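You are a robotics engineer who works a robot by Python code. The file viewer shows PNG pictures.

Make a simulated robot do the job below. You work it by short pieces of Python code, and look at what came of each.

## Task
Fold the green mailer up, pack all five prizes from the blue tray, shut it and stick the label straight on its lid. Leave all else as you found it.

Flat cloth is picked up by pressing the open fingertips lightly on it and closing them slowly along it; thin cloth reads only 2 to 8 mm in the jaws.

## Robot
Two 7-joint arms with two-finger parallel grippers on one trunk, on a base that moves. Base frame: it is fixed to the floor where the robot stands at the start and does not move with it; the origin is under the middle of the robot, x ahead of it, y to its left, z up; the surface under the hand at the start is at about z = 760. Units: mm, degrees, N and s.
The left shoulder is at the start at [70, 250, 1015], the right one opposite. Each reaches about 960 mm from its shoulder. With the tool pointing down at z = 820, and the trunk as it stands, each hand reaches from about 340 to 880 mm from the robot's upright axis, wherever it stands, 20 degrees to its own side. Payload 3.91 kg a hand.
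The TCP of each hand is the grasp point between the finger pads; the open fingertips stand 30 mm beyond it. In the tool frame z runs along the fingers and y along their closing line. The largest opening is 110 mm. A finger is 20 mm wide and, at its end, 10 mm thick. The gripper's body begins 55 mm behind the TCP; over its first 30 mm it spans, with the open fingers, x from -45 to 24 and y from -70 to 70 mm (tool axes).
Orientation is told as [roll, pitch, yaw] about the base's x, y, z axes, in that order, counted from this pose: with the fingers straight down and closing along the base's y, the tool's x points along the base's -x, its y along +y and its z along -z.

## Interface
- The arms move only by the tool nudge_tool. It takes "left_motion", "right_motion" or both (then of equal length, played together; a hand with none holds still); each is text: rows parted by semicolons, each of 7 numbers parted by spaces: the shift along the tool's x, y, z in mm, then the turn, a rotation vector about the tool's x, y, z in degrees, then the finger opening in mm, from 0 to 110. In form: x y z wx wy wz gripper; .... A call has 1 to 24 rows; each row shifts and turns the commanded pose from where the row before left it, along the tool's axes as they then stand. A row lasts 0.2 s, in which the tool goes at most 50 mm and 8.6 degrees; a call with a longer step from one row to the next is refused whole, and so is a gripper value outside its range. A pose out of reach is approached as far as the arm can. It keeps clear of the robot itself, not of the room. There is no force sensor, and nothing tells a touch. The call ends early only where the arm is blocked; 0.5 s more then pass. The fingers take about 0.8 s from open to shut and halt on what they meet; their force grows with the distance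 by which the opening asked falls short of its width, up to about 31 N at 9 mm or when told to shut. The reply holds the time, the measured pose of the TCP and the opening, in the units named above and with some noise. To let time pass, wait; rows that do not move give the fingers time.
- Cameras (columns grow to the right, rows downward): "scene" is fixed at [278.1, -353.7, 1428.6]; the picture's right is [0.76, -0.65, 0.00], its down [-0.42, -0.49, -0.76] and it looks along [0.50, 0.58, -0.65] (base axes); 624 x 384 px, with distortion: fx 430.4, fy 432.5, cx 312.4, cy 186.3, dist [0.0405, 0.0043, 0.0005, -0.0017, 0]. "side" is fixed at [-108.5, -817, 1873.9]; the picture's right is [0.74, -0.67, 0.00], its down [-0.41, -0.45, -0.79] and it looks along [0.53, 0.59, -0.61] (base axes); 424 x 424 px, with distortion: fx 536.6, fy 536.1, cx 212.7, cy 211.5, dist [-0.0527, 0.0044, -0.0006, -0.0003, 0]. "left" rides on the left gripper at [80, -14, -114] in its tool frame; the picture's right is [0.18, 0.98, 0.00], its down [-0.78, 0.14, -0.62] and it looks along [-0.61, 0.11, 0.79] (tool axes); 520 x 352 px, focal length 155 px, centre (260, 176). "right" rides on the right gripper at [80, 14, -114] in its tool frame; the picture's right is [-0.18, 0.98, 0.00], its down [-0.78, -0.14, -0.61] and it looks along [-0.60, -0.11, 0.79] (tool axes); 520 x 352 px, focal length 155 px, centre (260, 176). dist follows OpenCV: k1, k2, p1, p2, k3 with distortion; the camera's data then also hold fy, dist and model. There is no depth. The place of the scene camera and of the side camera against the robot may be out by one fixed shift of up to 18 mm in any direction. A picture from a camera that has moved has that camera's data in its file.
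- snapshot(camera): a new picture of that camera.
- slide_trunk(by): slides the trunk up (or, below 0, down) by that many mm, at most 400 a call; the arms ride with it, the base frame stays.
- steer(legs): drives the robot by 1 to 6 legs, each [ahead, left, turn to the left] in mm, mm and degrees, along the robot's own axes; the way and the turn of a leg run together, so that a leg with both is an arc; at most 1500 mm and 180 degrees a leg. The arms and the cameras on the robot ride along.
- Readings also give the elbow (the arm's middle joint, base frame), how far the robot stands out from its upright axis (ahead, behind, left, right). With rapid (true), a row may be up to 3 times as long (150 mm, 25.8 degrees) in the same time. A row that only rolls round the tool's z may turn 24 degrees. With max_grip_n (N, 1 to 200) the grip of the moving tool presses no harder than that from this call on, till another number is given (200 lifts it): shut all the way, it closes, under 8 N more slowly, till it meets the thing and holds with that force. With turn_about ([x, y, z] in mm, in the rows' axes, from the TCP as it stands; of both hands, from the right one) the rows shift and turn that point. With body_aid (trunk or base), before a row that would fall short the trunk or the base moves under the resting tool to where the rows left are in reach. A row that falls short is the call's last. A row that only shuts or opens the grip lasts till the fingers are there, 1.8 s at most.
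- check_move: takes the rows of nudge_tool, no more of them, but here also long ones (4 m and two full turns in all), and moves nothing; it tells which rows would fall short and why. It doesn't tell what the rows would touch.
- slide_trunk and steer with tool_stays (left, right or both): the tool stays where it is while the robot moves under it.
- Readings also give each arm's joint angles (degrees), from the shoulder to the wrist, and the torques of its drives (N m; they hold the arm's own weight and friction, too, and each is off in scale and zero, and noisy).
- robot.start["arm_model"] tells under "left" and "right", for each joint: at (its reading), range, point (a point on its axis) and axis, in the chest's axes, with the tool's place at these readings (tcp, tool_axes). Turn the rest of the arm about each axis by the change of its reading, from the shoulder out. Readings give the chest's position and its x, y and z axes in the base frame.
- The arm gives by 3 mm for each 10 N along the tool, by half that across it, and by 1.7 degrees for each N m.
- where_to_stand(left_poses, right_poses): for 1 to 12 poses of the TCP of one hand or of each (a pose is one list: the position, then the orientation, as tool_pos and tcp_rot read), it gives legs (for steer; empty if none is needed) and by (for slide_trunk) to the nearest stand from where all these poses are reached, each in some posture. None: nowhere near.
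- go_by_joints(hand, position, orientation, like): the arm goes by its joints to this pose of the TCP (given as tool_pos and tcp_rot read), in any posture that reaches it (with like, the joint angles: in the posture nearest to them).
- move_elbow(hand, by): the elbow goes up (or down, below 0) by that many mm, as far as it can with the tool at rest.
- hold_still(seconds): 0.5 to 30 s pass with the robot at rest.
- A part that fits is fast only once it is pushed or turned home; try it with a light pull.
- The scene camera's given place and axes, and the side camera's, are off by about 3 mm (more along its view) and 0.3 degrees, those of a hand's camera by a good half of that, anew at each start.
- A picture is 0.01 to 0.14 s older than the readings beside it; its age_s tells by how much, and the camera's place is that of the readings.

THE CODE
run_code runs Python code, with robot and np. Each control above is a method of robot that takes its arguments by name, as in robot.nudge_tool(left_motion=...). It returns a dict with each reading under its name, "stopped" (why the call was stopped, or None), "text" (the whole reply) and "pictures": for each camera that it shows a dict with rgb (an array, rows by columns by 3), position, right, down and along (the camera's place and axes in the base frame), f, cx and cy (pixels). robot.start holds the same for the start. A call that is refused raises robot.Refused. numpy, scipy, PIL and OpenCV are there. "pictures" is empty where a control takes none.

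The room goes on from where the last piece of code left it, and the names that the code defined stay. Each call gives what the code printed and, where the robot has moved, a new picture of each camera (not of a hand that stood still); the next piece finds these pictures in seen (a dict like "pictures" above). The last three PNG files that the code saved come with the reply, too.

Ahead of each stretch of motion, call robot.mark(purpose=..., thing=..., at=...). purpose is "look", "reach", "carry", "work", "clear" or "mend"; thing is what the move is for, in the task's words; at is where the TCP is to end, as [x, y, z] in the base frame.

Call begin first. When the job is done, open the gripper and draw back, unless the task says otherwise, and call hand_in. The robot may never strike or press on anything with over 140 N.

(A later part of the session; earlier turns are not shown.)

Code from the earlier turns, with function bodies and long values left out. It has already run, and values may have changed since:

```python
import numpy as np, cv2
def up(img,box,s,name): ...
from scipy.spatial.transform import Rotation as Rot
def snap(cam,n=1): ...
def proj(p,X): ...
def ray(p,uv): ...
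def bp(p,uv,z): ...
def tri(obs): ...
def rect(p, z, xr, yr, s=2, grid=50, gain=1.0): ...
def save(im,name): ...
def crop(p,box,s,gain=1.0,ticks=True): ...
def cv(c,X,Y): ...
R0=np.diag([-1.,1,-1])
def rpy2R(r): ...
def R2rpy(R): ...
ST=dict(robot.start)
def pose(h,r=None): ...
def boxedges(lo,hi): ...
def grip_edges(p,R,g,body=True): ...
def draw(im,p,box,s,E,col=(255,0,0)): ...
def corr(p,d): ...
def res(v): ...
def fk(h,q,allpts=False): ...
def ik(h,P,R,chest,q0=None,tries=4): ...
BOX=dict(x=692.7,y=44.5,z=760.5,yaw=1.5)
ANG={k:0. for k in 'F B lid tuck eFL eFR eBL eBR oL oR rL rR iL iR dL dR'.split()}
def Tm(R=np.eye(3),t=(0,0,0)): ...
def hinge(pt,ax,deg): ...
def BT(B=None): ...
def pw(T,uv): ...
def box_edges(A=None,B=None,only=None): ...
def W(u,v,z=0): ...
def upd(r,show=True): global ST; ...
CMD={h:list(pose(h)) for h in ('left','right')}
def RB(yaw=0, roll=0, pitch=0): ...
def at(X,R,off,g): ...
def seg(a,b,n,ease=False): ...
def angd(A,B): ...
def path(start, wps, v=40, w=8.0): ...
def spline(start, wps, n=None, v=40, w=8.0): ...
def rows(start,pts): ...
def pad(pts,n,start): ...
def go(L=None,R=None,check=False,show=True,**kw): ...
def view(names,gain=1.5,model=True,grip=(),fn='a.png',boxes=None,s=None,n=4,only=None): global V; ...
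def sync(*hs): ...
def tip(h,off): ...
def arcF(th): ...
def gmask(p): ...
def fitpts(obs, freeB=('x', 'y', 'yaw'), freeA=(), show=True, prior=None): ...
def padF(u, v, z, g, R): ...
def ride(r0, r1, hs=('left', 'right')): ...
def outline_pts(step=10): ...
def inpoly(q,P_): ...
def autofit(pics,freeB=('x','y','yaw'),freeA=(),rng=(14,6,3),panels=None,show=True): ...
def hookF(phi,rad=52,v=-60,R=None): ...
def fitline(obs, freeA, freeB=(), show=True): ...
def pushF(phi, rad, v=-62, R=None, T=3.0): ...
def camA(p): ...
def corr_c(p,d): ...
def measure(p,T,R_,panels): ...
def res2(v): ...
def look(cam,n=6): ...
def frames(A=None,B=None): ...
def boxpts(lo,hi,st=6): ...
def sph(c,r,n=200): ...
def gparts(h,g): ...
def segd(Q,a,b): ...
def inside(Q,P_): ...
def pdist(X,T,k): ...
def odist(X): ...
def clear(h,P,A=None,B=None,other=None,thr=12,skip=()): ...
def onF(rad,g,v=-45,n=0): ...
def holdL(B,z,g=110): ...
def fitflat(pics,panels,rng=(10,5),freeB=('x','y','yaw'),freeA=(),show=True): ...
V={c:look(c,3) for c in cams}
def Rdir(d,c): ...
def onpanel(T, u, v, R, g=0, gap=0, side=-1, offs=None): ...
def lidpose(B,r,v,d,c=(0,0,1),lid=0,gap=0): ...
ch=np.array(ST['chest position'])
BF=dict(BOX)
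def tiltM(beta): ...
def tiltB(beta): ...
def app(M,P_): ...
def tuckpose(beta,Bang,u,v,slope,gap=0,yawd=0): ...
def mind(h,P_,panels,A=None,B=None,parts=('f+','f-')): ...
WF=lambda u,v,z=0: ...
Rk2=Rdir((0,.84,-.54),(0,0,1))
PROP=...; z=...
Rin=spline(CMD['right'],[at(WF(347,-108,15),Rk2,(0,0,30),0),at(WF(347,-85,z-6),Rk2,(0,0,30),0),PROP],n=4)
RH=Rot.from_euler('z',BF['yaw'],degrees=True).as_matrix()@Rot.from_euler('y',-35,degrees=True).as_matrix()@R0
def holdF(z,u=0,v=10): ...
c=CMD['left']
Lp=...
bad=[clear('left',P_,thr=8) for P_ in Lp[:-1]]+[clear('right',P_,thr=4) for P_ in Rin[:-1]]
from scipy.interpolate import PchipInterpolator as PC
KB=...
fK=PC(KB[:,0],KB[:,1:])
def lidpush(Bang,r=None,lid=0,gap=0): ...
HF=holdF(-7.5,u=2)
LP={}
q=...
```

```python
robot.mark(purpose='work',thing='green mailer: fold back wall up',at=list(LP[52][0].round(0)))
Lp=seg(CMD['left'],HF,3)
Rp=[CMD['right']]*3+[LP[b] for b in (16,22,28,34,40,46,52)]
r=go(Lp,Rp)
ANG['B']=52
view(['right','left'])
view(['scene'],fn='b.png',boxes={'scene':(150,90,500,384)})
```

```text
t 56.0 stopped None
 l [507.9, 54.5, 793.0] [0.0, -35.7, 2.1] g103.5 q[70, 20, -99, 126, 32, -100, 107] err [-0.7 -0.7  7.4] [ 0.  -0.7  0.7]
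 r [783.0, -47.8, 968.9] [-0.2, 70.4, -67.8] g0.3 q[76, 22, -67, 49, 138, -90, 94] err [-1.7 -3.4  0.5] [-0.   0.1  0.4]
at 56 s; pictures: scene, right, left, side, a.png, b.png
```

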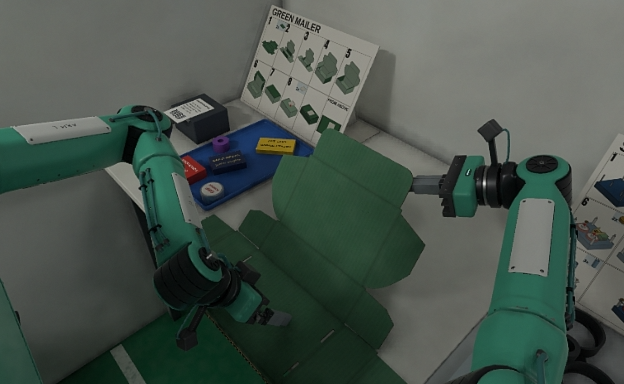

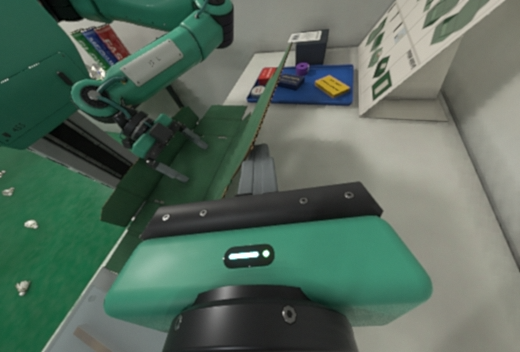

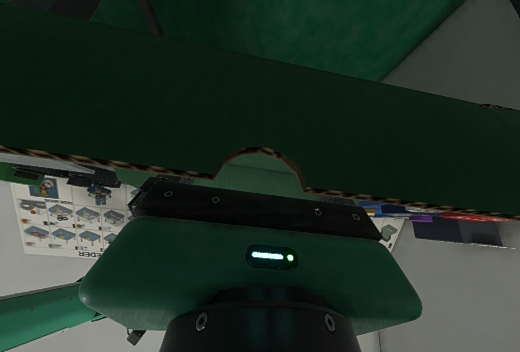

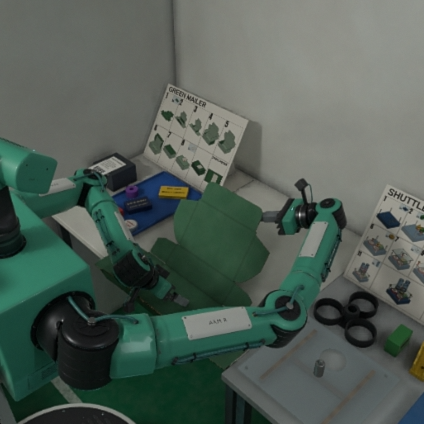

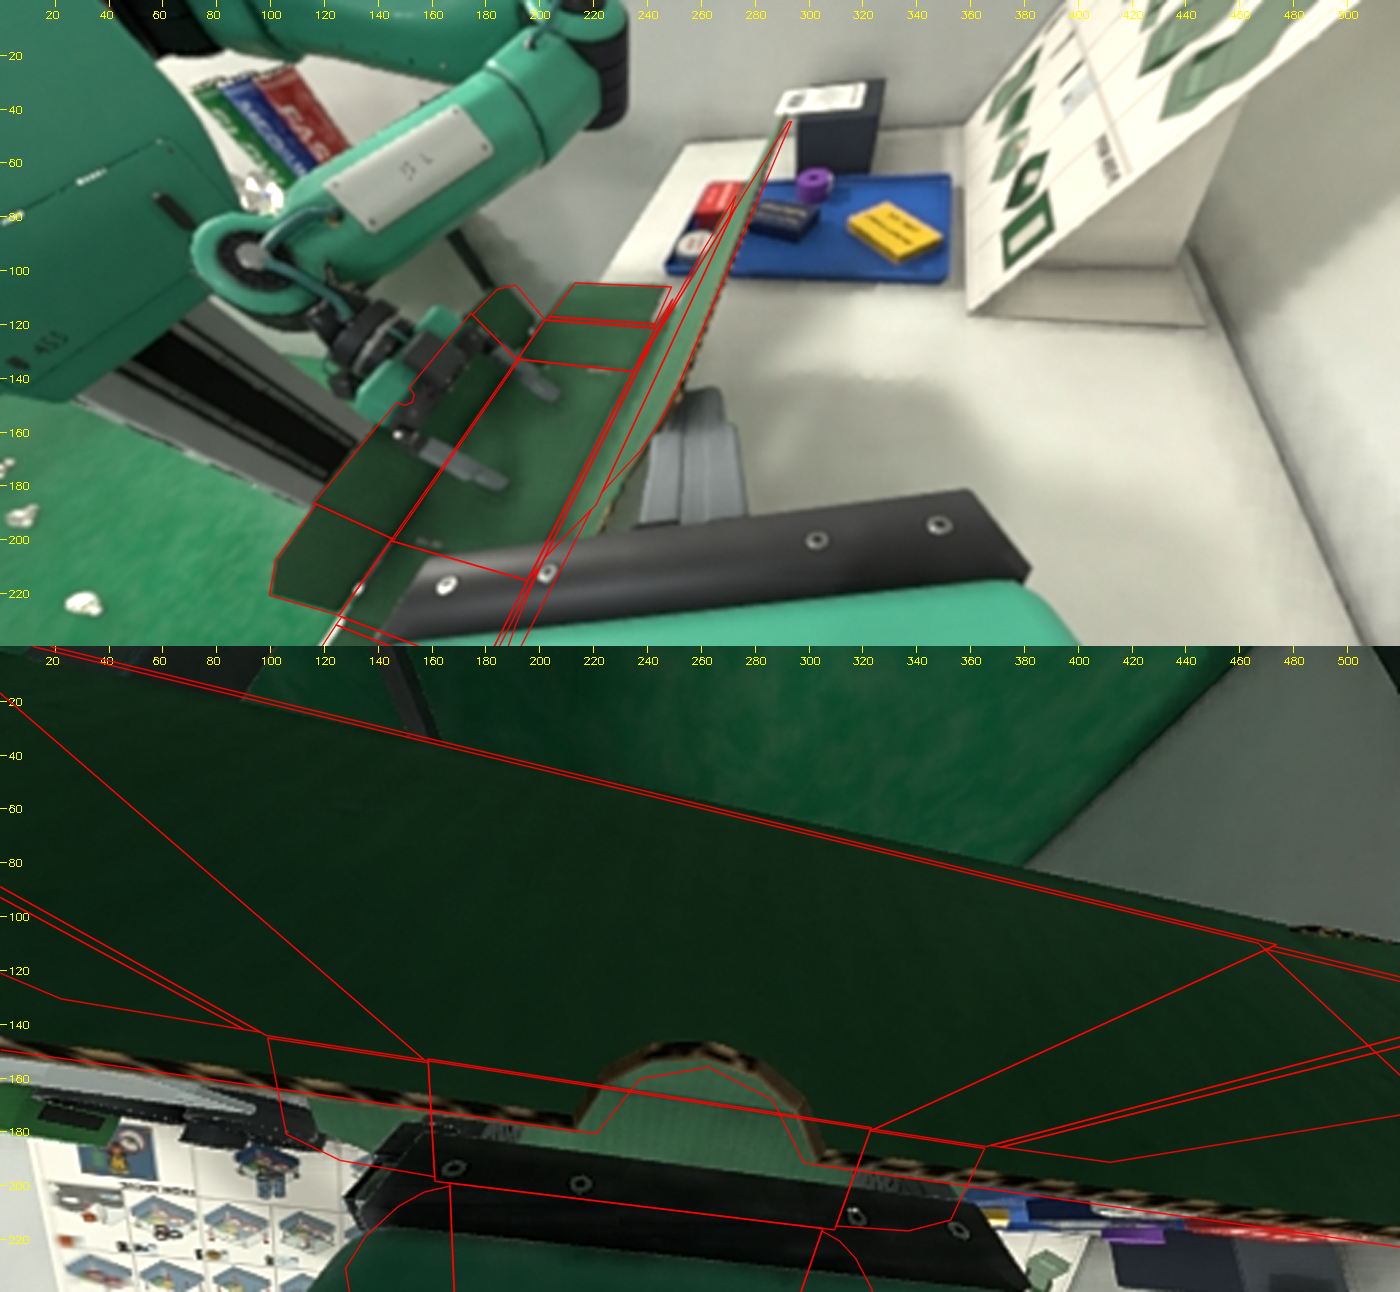

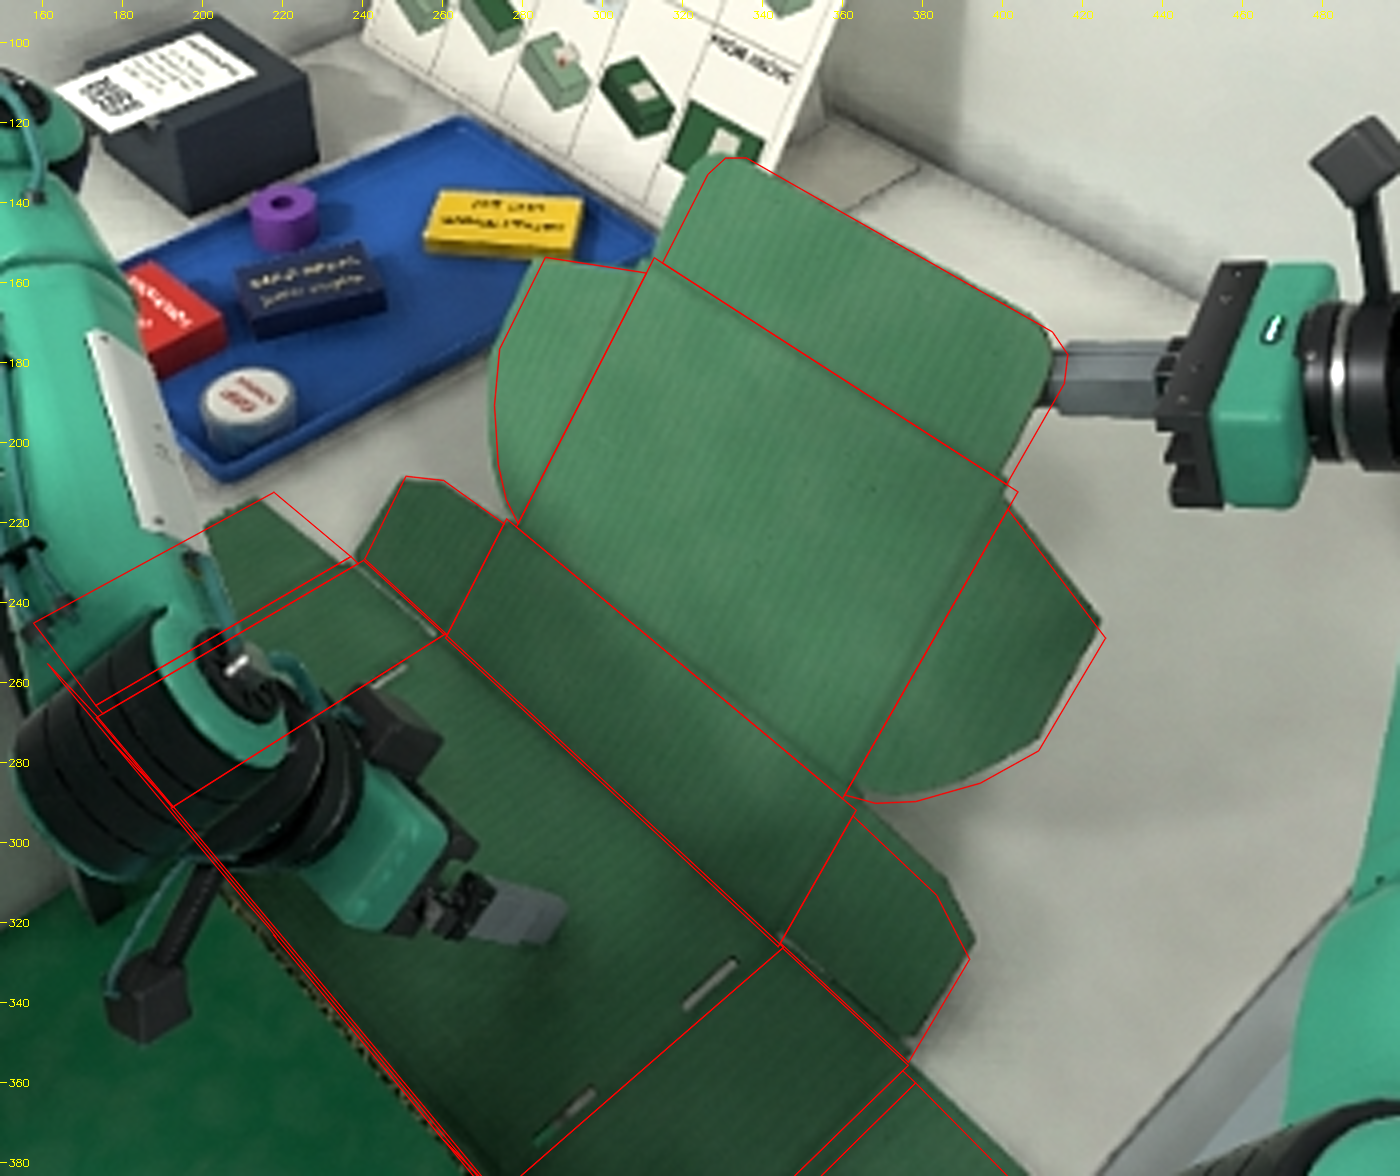

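```python
V['side']=look('side',4)
fitflat([V['scene'],V['side'],V['right']],['dL','dR','tuck','eBL','eBR','iL','iR'],freeA=('B','lid'))
ANG['lid']=0
Bs=(58,64,70,76,82,88,94,100,106,112,118,124)
LP={b:lidpush(b)[0] for b in Bs}
print(clear('left',[np.array(ST['left_tool_pos']),CMD['left'][1],104],dict(ANG,B=124),thr=15))
robot.mark(purpose='work',thing='green mailer: fold back wall up',at=list(LP[124][0].round(0)))
r=go(None,[LP[b] for b in Bs]); print(r['right_joint torques'])
ANG['B']=122
view(['right'])
view(['scene','side'],fn='b.png',boxes={'scene':(130,130,420,384),'side':(90,180,300,364)})
```

```text
[104, 106, 66] {'x': 516.0, 'y': 46.2, 'yaw': 3.0} {'B': 46.3, 'lid': 8.2} med 0.35
f+-floor -0, f+-table 3, f--floor -0, f--table 3, body-lid 9, wrist-lid 11, wrist-tuck -1
t 58.7 stopped None
 l [507.9, 54.7, 793.0] [0.0, -35.8, 2.3] g103.6 q[70, 20, -99, 126, 32, -100, 107] err [-0.7 -0.5  7.4] [ 0.  -0.8  0.9]
 r [552.0, 7.6, 891.2] [0.1, 51.9, -36.7] g0.3 q[70, 29, -76, 93, 124, -88, 98] err [-0.2 -0.4  3.6] [ 0.3  0.2 -0. ]
[18.23, -0.68, 4.55, 3.3, -0.44, 0.0, -0.06]
at 59 s; pictures: scene, right, side, a.png, b.png
```

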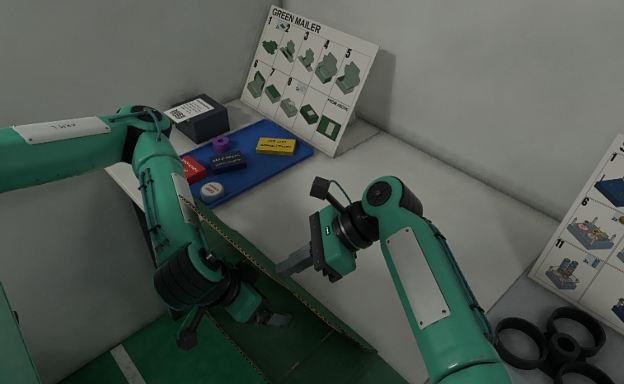

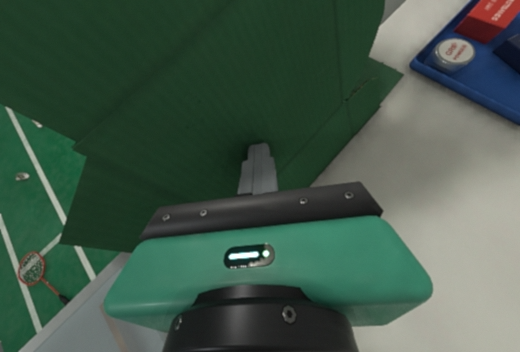

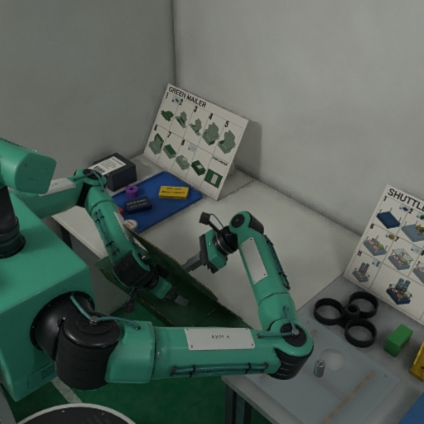

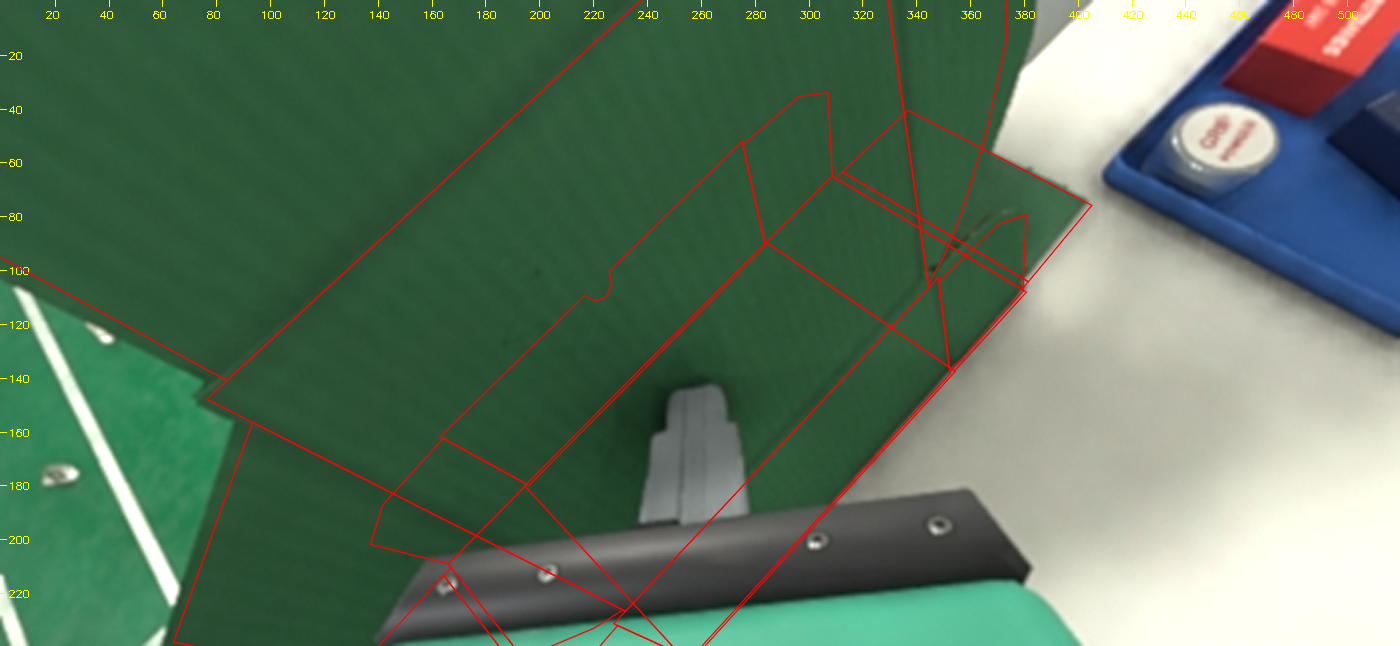

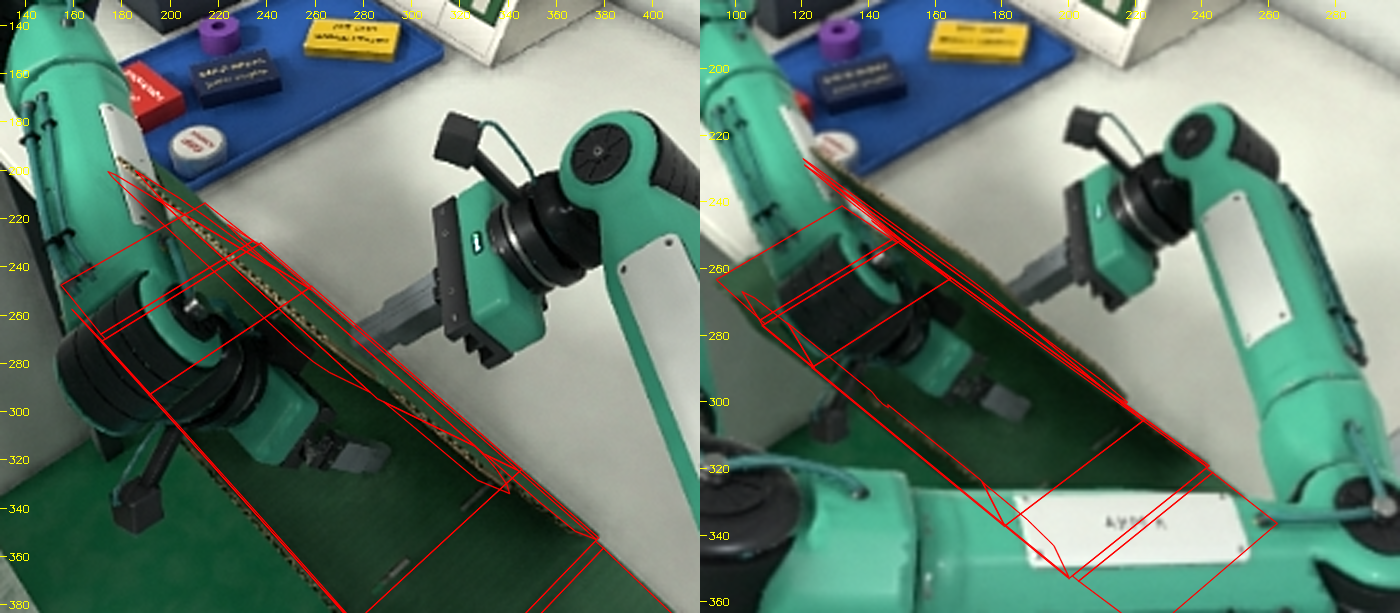

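```python
def lidp(Bang,r,v,d,gap=0,c=(0,0,1),lid=0,panels=('tuck','lid','B')):
    A=dict(ANG,B=Bang,lid=lid); T=frames(A)['lid' if r>72 else 'B']; R=Rdir(d,c)
    P_=onpanel(T,80+r,v,R,gap=45)
    for i in range(14):
        dd=mind('right',P_,panels,A)
        if abs(dd-gap)<0.2: break
        P_[0]=P_[0]+T[:3,2]*(dd-gap)
    return P_,A
KR=[(112,130,-28,(-.62,.54,-.53)),(98,138,-34,(-.66,.6,-.42)),(84,150,-42,(-.64,.68,-.3)),(70,165,-50,(-.6,.75,-.18)),(56,180,-56,(-.55,.8,-.08)),(42,195,-62,(-.5,.85,-.0))]
q=ST['right_joint angles']; PR=[]
for k in KR:
    P_,A=lidp(*k); q,e,m=ik('right',P_[0],P_[1],ch,q0=q,tries=1); PR.append(P_)
    print(k[0],P_[0].round(0),q.round(0),round(e,1),clear('right',P_,A,thr=14))
PRs=spline(CMD['right'],PR,v=45); go(None,PRs,check=True)
```

```text
112 [576.   5. 901.] [ 69.  28. -71.  86. 128. -92.  97.] 0.0 f+-lid 6, f--lid 0
98 [609.  -1. 912.] [ 67.  25. -66.  77. 132. -97.  95.] 0.0 f+-lid 7, f--lid 0
84 [646. -10. 918.] [  64.   22.  -60.   68.  133. -101.   95.] 0.0 f+-lid 7, f--lid -0, body-dR 14
70 [687. -18. 917.] [  62.   18.  -53.   57.  134. -104.   94.] 0.0 f+-lid 7, f--lid 0, body-dR 3
56 [729. -23. 905.] [  63.   12.  -48.   42.  132. -109.   90.] 0.0 f+-lid 7, f--lid 0, body-dR -1
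42 [770. -28. 881.] [  73.   -1.  -38.    4.  119. -115.   74.] 11.7 f+-lid 6, f--lid -0, f--dR 13, body-dR 1
6 rows: right hand would fall short: row 6 (row 6: joint 6 at its end (1 is at the shoulder); short by 7.0 mm and 1.0 degrees; another posture of the arm reaches the last pose; with body_aid the robot looks for a place from which the rows are in reach)
at 59 s; pictures: scene, side
```

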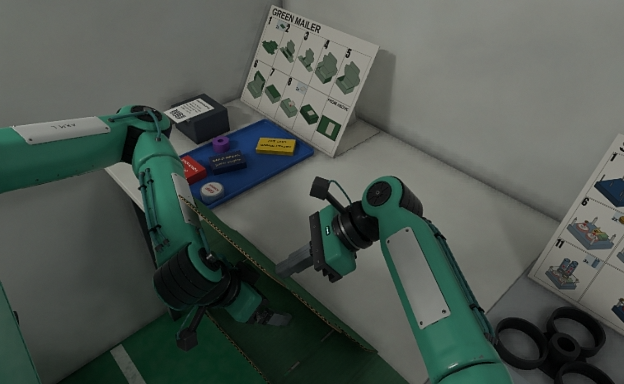

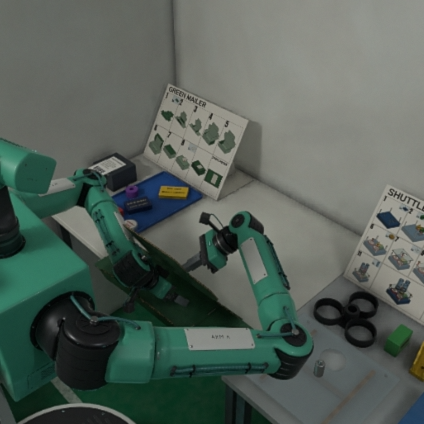

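```python
PRs=[lidpush(b)[0] for b in (114,104,94,85,76,68,60,52,45)]
robot.mark(purpose='clear',thing='green mailer: lid',at=list(PRs[-1][0].round(0)))
r=go(None,PRs); print(r['right_joint torques'])
ANG['B']=48
V={c:look(c,4) for c in ('scene','side','right')}
fitflat(list(V.values()),['dL','dR','tuck','eBL','eBR','iL','iR'],freeA=('B','lid'),rng=(16,8,4))
print(mind('right',list(pose('right')),['tuck','lid']))
view(['right'])
view(['scene'],fn='b.png',boxes={'scene':(150,90,500,384)})
```

```text
t 61.6 stopped None
 l [507.9, 54.7, 793.0] [0.0, -35.7, 2.2] g103.6 q[70, 20, -99, 126, 32, -100, 107] err [-0.7 -0.5  7.4] [ 0.  -0.7  0.8]
 r [812.4, -36.1, 944.9] [0.5, 67.4, -71.6] g0.3 q[77, 17, -68, 40, 136, -88, 92] err [-0.1  2.5 -0.4] [ 0.  -0.2  0.3]
[30.58, 1.15, 5.79, 3.18, 0.91, -0.03, 0.04]
[103, 103, 52] {'x': 516.3, 'y': 47.2, 'yaw': 3.6} {'B': 49.4, 'lid': -1.3} med 0.38
15.94160210205434
at 62 s; pictures: scene, right, side, a.png, b.png
```

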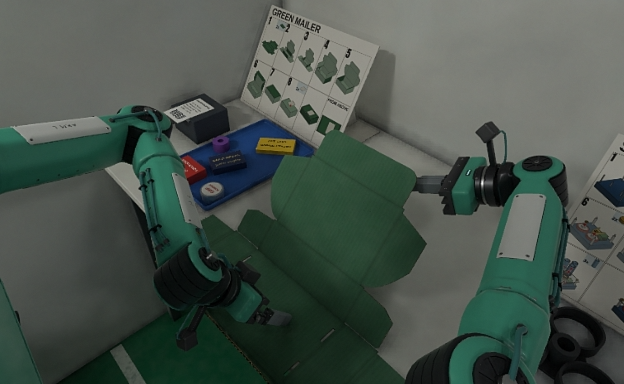

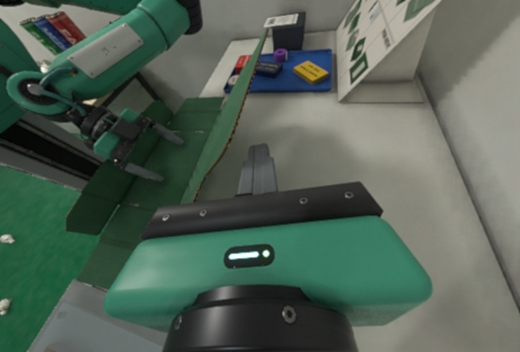

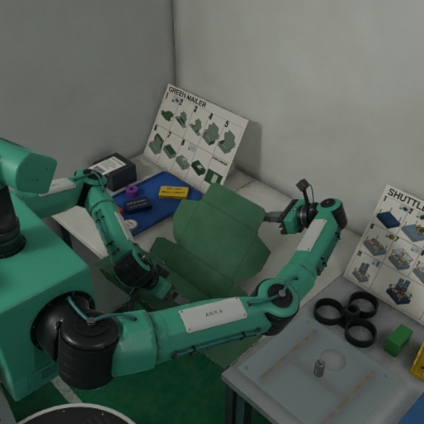

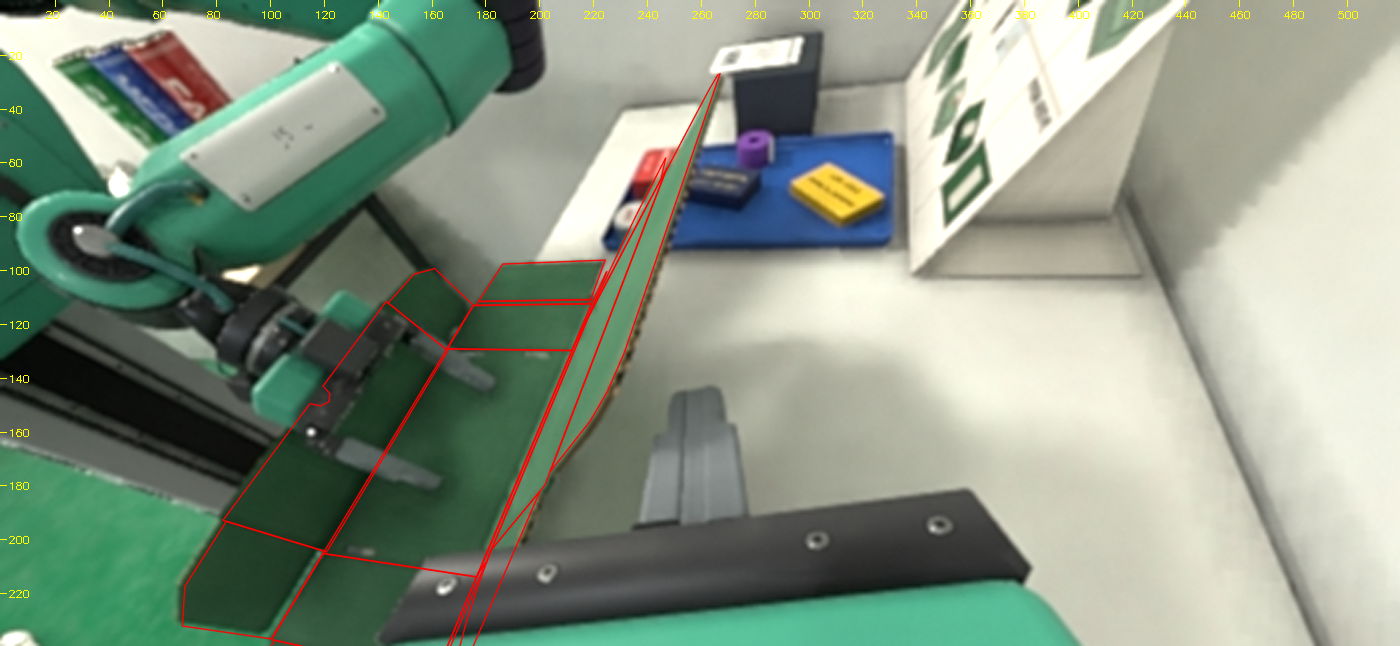

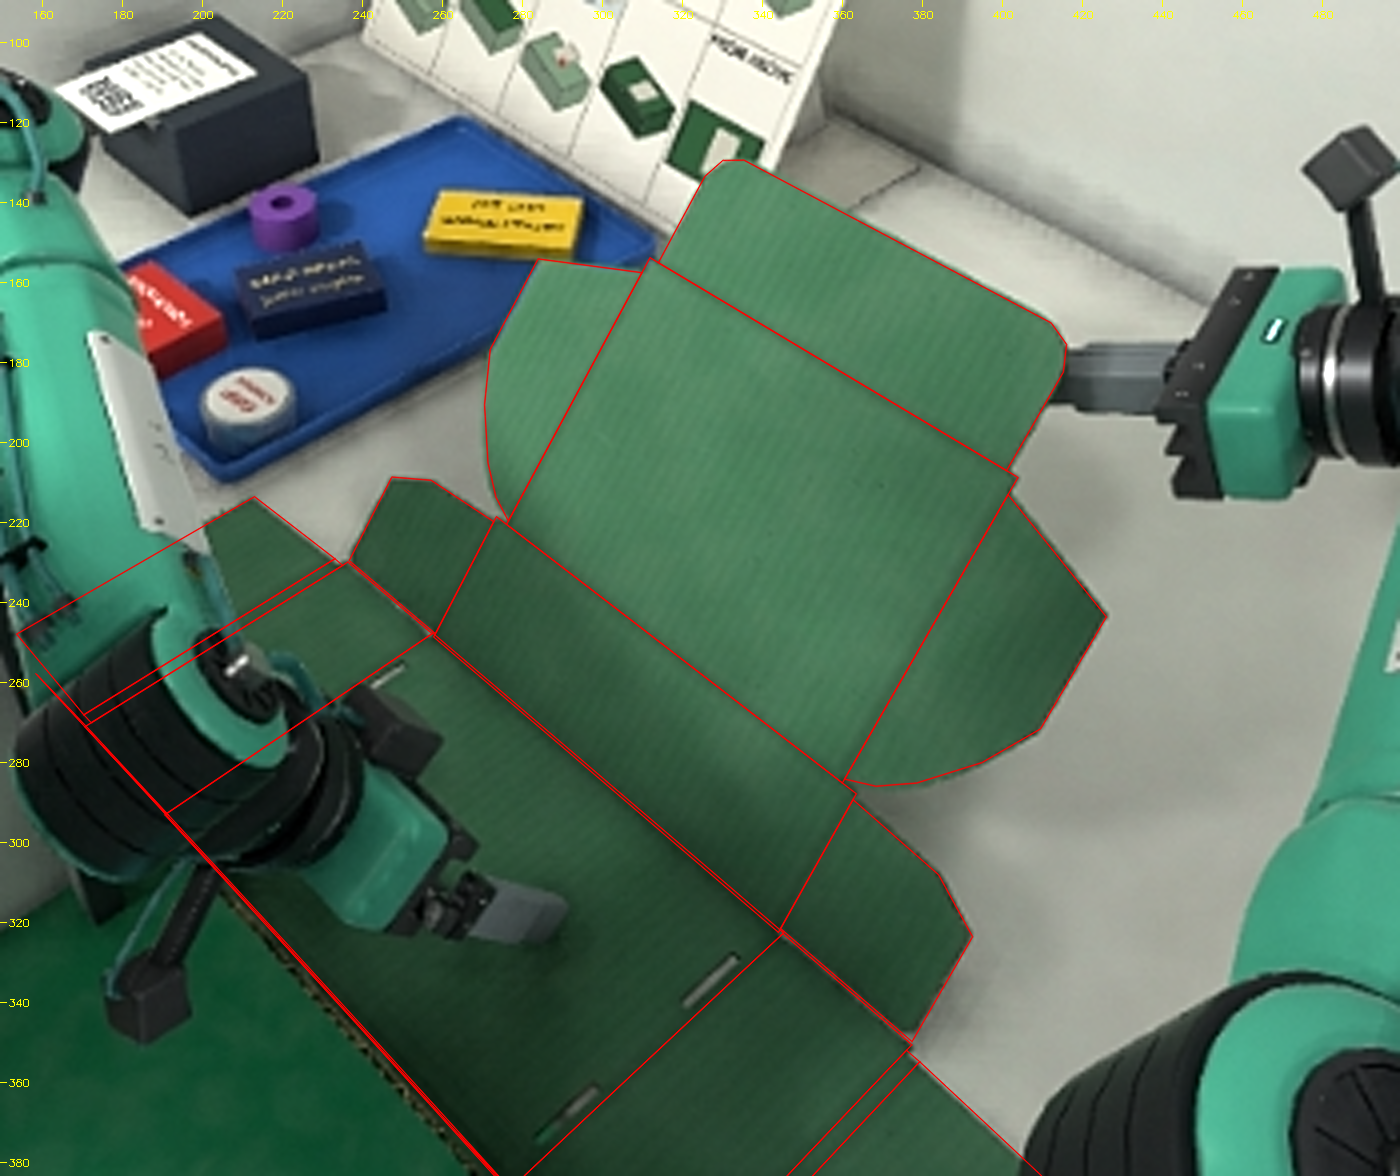

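```python
ANG['lid']=0
def holdS(z,s=1,u=5,v=228,g=110):
    R=RB(-90*s,-15*s); return at(W(u,s*v,z),R,(10,0,30),g)
c=CMD['left']
Lp=spline(c,[[c[0]+[-10,3,38],c[1],104],[W(-28,75,118),RB(-14,0,-28),105],[W(-15,190,125),RB(-62,-6,-12),108],holdS(45),holdS(8)])
Lp+=[holdS(-2),holdS(-10)]
print([ (i,x) for i,x in enumerate(clear('left',P_,thr=9) for P_ in Lp[:-3]) if x])
K2=[(54,262,-70,(-.38,.86,-.33)),(66,245,-58,(-.52,.81,-.27)),(79,210,-40,(-.61,.73,-.3)),(92,170,-18,(-.66,.62,-.42)),(105,120,5,(-.62,.54,-.56)),(118,80,22,(-.52,.48,-.7)),(130,58,30,(-.42,.4,-.82)),(140,56,30,(-.36,.33,-.87)),(148,56,30,(-.32,.3,-.9)),(154,56,30,(-.3,.28,-.91)),(158,56,30,(-.3,.28,-.91))]
q=ST['right_joint angles']; PR=[]
for k in K2:
    P_,A=lidp(*k); q,e,m=ik('right',P_[0],P_[1],ch,q0=q,tries=1); PR.append(P_)
    print(k[0],P_[0].round(0),q.round(0),round(e,1),clear('right',P_,A,other=holdS(0),thr=10),'|',clear('left',holdS(0),A,thr=12,skip=('iL','rL')))
PRs=spline(CMD['right'],PR[:8],v=42)+PR[8:]
go(Lp,None,check=True); go(None,PRs,check=True)
```

```text
[]
54 [780. -32. 974.] [  73.   14.  -51.   42.  125. -101.   96.] 0.0 f+-tuck 8, f--tuck -0 | f+-table 3
66 [729. -22. 987.] [  70.   17.  -52.   52.  131. -104.   99.] 0.0 f+-tuck 8, f--tuck 0 | f+-table 3
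79 [671.  -5. 974.] [  67.   20.  -56.   65.  134. -102.  100.] 0.0 f+-lid 8, f--lid 0, f--tuck 7 | f+-table 3
92 [623.  17. 944.] [ 69.  22. -64.  74. 132. -99.  98.] 0.0 f+-lid 7, f--lid 0 | f+-table 3
105 [594.  41. 897.] [ 70.  22. -72.  81. 126. -92.  97.] 0.0 f+-lid 6, f--lid 0 | f+-table 3
118 [581.  59. 857.] [ 71.  22. -78.  85. 117. -85. 100.] 0.0 f+-B 8, f+-lid 6, f--B 3, f--lid -0 | f+-table 3
130 [576.  69. 835.] [ 74.  21. -84.  89. 110. -81. 105.] 0.0 f+-B 5, f+-lid 7, f--B -0, f--lid 1 | f+-table 3
140 [567.  70. 828.] [ 77.  21. -87.  92. 106. -79. 107.] 0.0 f+-B 4, f+-lid 8, f--B -0, f--lid 2 | f+-table 3
148 [560.  71. 822.] [ 78.  21. -89.  95. 103. -78. 111.] 0.0 f+-B 4, f+-lid 8, f--B 0, f--lid 2 | f+-table 3
154 [556.  71. 818.] [ 78.  20. -90.  96. 101. -77. 112.] 0.0 f+-B 3, f+-lid 9, f--B 0, f--lid 2 | f+-table 3
158 [554.  71. 815.] [ 78.  20. -90.  96. 101. -77. 112.] 0.0 f+-B 3, f+-lid 9, f--B 0, f--lid 3 | f+-table 3
17 rows: every row is in reach
14 rows: every row is in reach
at 62 s; pictures: scene, side
```

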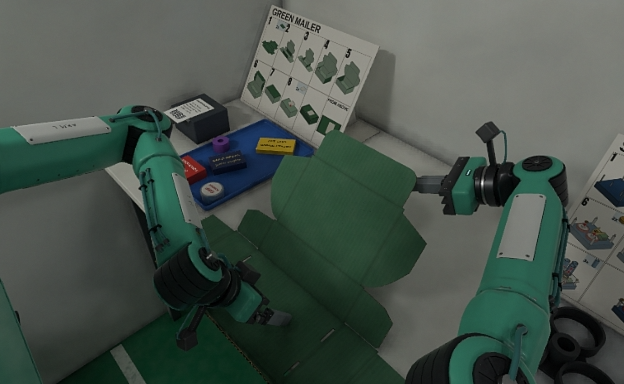

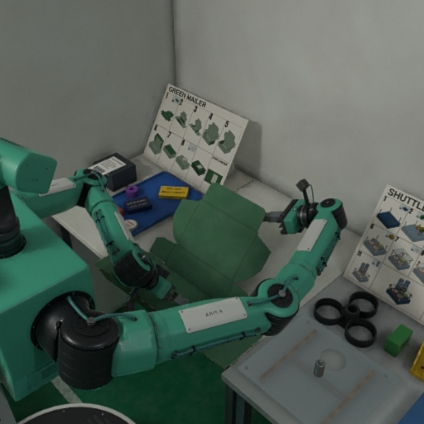

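```python
robot.mark(purpose='reach',thing='green mailer: left side flap, to hold it',at=list(holdS(0)[0].round(0)))
r=go(Lp,None)
robot.mark(purpose='work',thing='green mailer: crease back wall',at=list(PR[8][0].round(0)))
r=go(None,PRs[:-2]); print(r['right_joint torques'])
ANG['B']=146
view(['right','left'])
view(['scene','side'],fn='b.png',boxes={'scene':(100,160,390,384),'side':(70,200,280,364)})
```

```text
t 65.5 stopped None
 l [508.8, 273.5, 793.1] [0.0, -15.3, -86.5] g109.8 q[81, 64, -100, 125, 83, -64, -25] err [1.6 0.3 8.7] [-0.3 -0.  -0.1]
 r [812.8, -35.1, 945.3] [0.6, 67.4, -71.6] g0.3 q[77, 17, -68, 40, 136, -88, 92] err [0.3 3.5 0. ] [ 0.1 -0.2  0.2]
t 68.2 stopped None
 l [508.7, 273.5, 793.1] [0.0, -15.3, -86.6] g109.8 q[80, 64, -100, 125, 82, -64, -25] err [1.5 0.3 8.7] [-0.3 -0.  -0.2]
 r [561.8, 70.9, 826.1] [0.8, 26.1, -39.3] g0.3 q[76, 20, -88, 95, 101, -78, 111] err [ 2.  -0.1  3.6] [ 0.6 -0.4 -0.1]
[16.0, -0.71, 1.85, 4.68, 0.33, -1.01, -0.03]
at 70 s; pictures: scene, right, left, side, a.png, b.png
```

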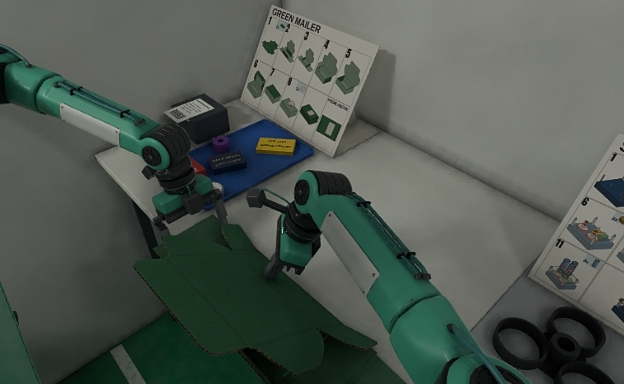

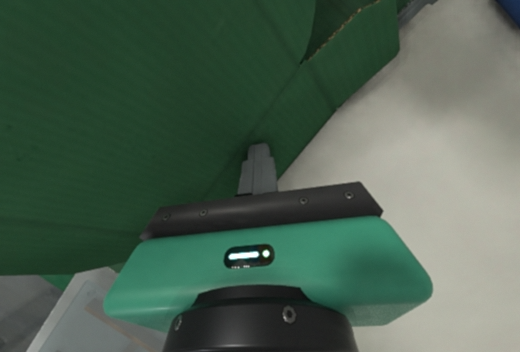

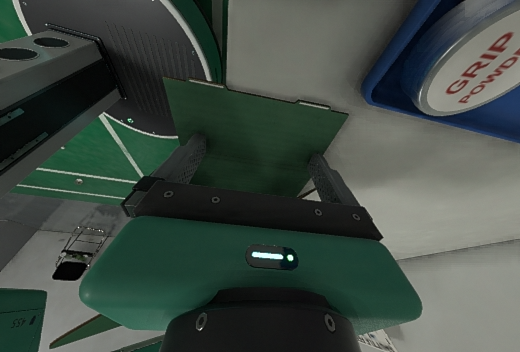

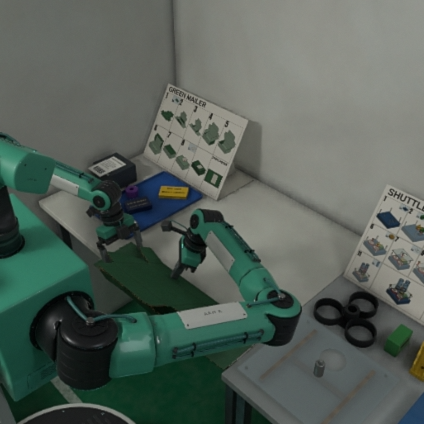

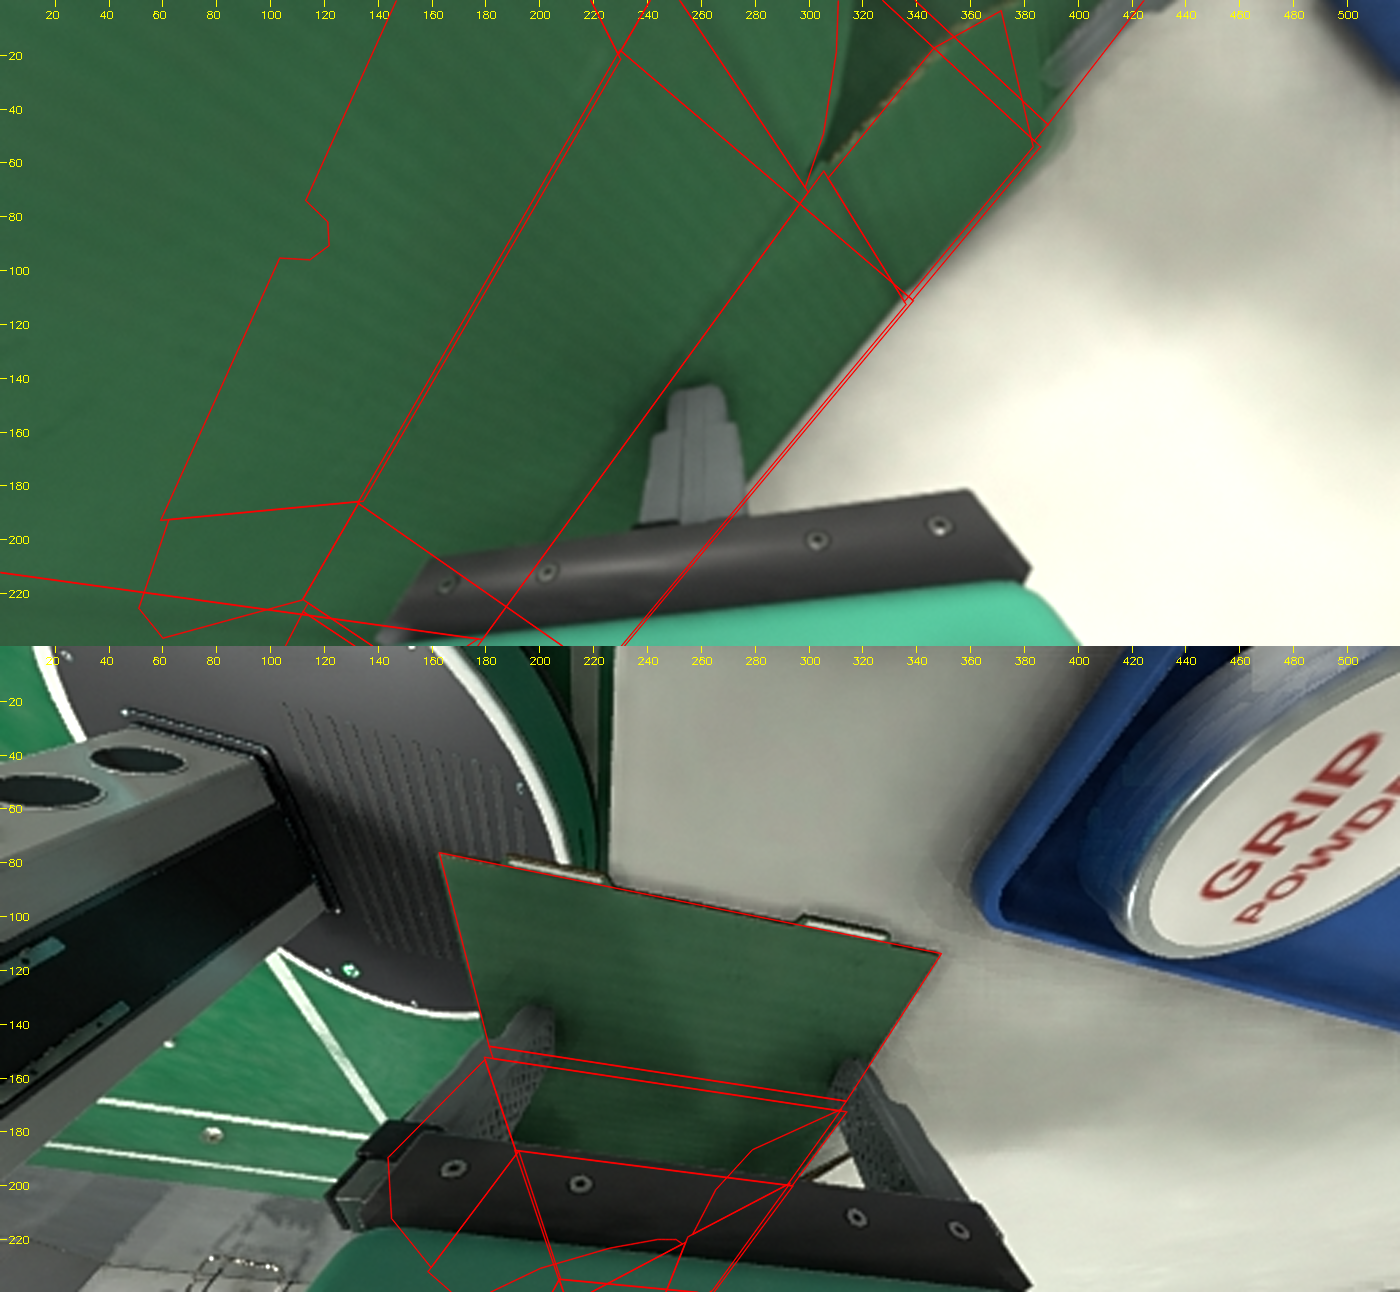

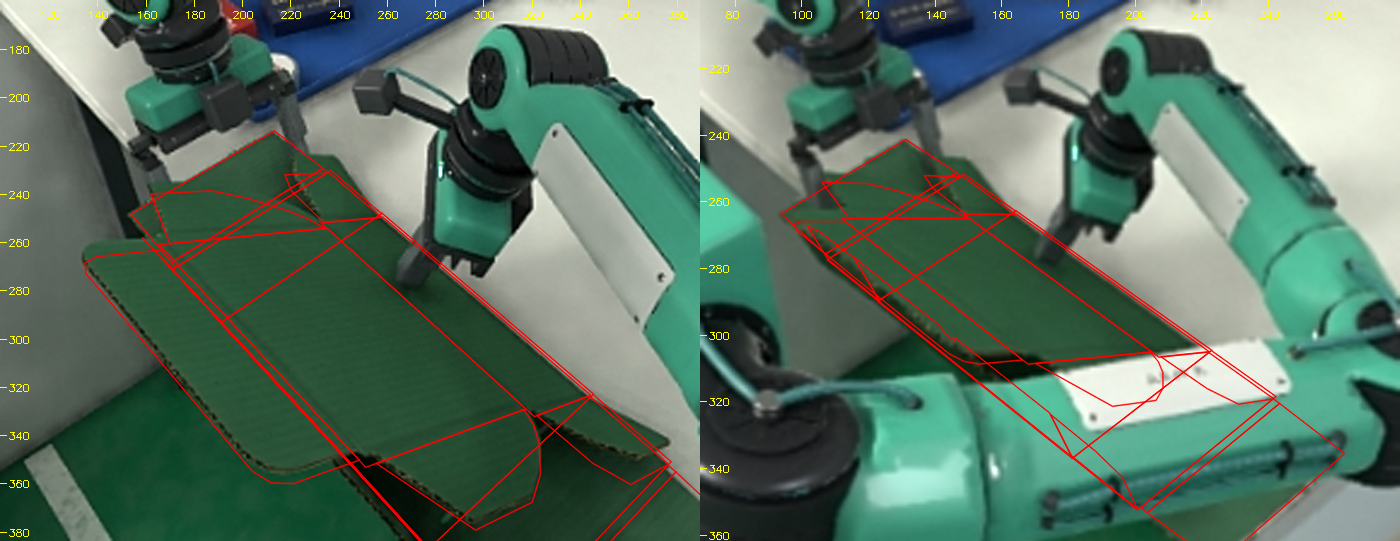

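```python
robot.mark(purpose='work',thing='green mailer: crease back wall',at=list(PR[10][0].round(0)))
r=go(None,PRs[-2:]+[PRs[-1]]); print(r['right_joint torques'])
V={c:look(c,2) for c in ('scene',)}
ANG['B']=150
b=(100,160,390,384); save(draw(crop(V['scene'],b,4,2),V['scene'],b,4,box_edges()),'a.png')
K3=[(142,58,26,(-.36,.36,-.86)),(124,66,5,(-.48,.48,-.73)),(104,80,-25,(-.58,.58,-.57)),(84,92,-55,(-.6,.7,-.38))]
PB=[lidp(*k)[0] for k in K3]
P_,A=lidp(70,98,-80,(-.58,.76,-.26),gap=6); PB.append(P_)
print([clear('right',p,dict(ANG,B=k),thr=8) for p,k in zip(PB,(142,124,104,84,70))])
PBs=spline(CMD['right'],PB,v=40); r0=go(None,PBs,check=True)
if 'every row' in r0['text']:
    robot.mark(purpose='clear',thing='green mailer: back wall',at=list(PB[-1][0].round(0)))
    r=go(None,PBs)
    ANG['B']=73
    V={c:look(c,4) for c in ('scene','side','right')}
    fitflat(list(V.values()),['dL','dR','tuck','iL','iR'],freeA=('B','lid'),rng=(16,8,4))
    view(['scene'],fn='b.png',boxes={'scene':(130,90,480,384)})
    view(['right','left'],fn='c.png')
```

```text
t 71.1 stopped None
 l [508.6, 273.5, 793.1] [0.0, -15.4, -86.9] g109.8 q[80, 64, -100, 125, 82, -64, -26] err [1.4 0.3 8.7] [-0.4 -0.  -0.5]
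 r [557.2, 72.2, 821.4] [0.5, 24.2, -39.2] g0.3 q[77, 20, -88, 96, 99, -78, 112] err [3.2 1.  6.8] [ 0.3 -0.3  0. ]
[13.58, -1.27, -0.24, 3.78, 0.09, -1.32, -0.18]
['f+-B 4, f+-lid 7, f--B 0, f--lid 1', 'f+-B 6, f+-lid 6, f--B 0, f--lid 0', 'f+-lid 7, f--B 4, f--lid -0', 'f+-lid 8, f--lid -0, body-dR 7', 'f--lid 6, body-dR 3']
7 rows: every row is in reach
t 75.2 stopped None
 l [508.6, 273.4, 793.1] [0.0, -15.2, -86.8] g109.8 q[81, 64, -100, 125, 82, -64, -25] err [1.4 0.2 8.7] [-0.2 -0.  -0.4]
 r [671.9, -45.4, 853.7] [0.5, 75.1, -48.3] g0.3 q[64, 25, -69, 60, 139, -98, 83] err [-0.2  0.9 -0.8] [0.3 0.1 0.3]
[81, 89, 36] {'x': 513.1, 'y': 47.4, 'yaw': 3.1} {'B': 80.8, 'lid': -3.4} med 0.29
at 75 s; pictures: scene, right, side, a.png, b.png, c.png
```

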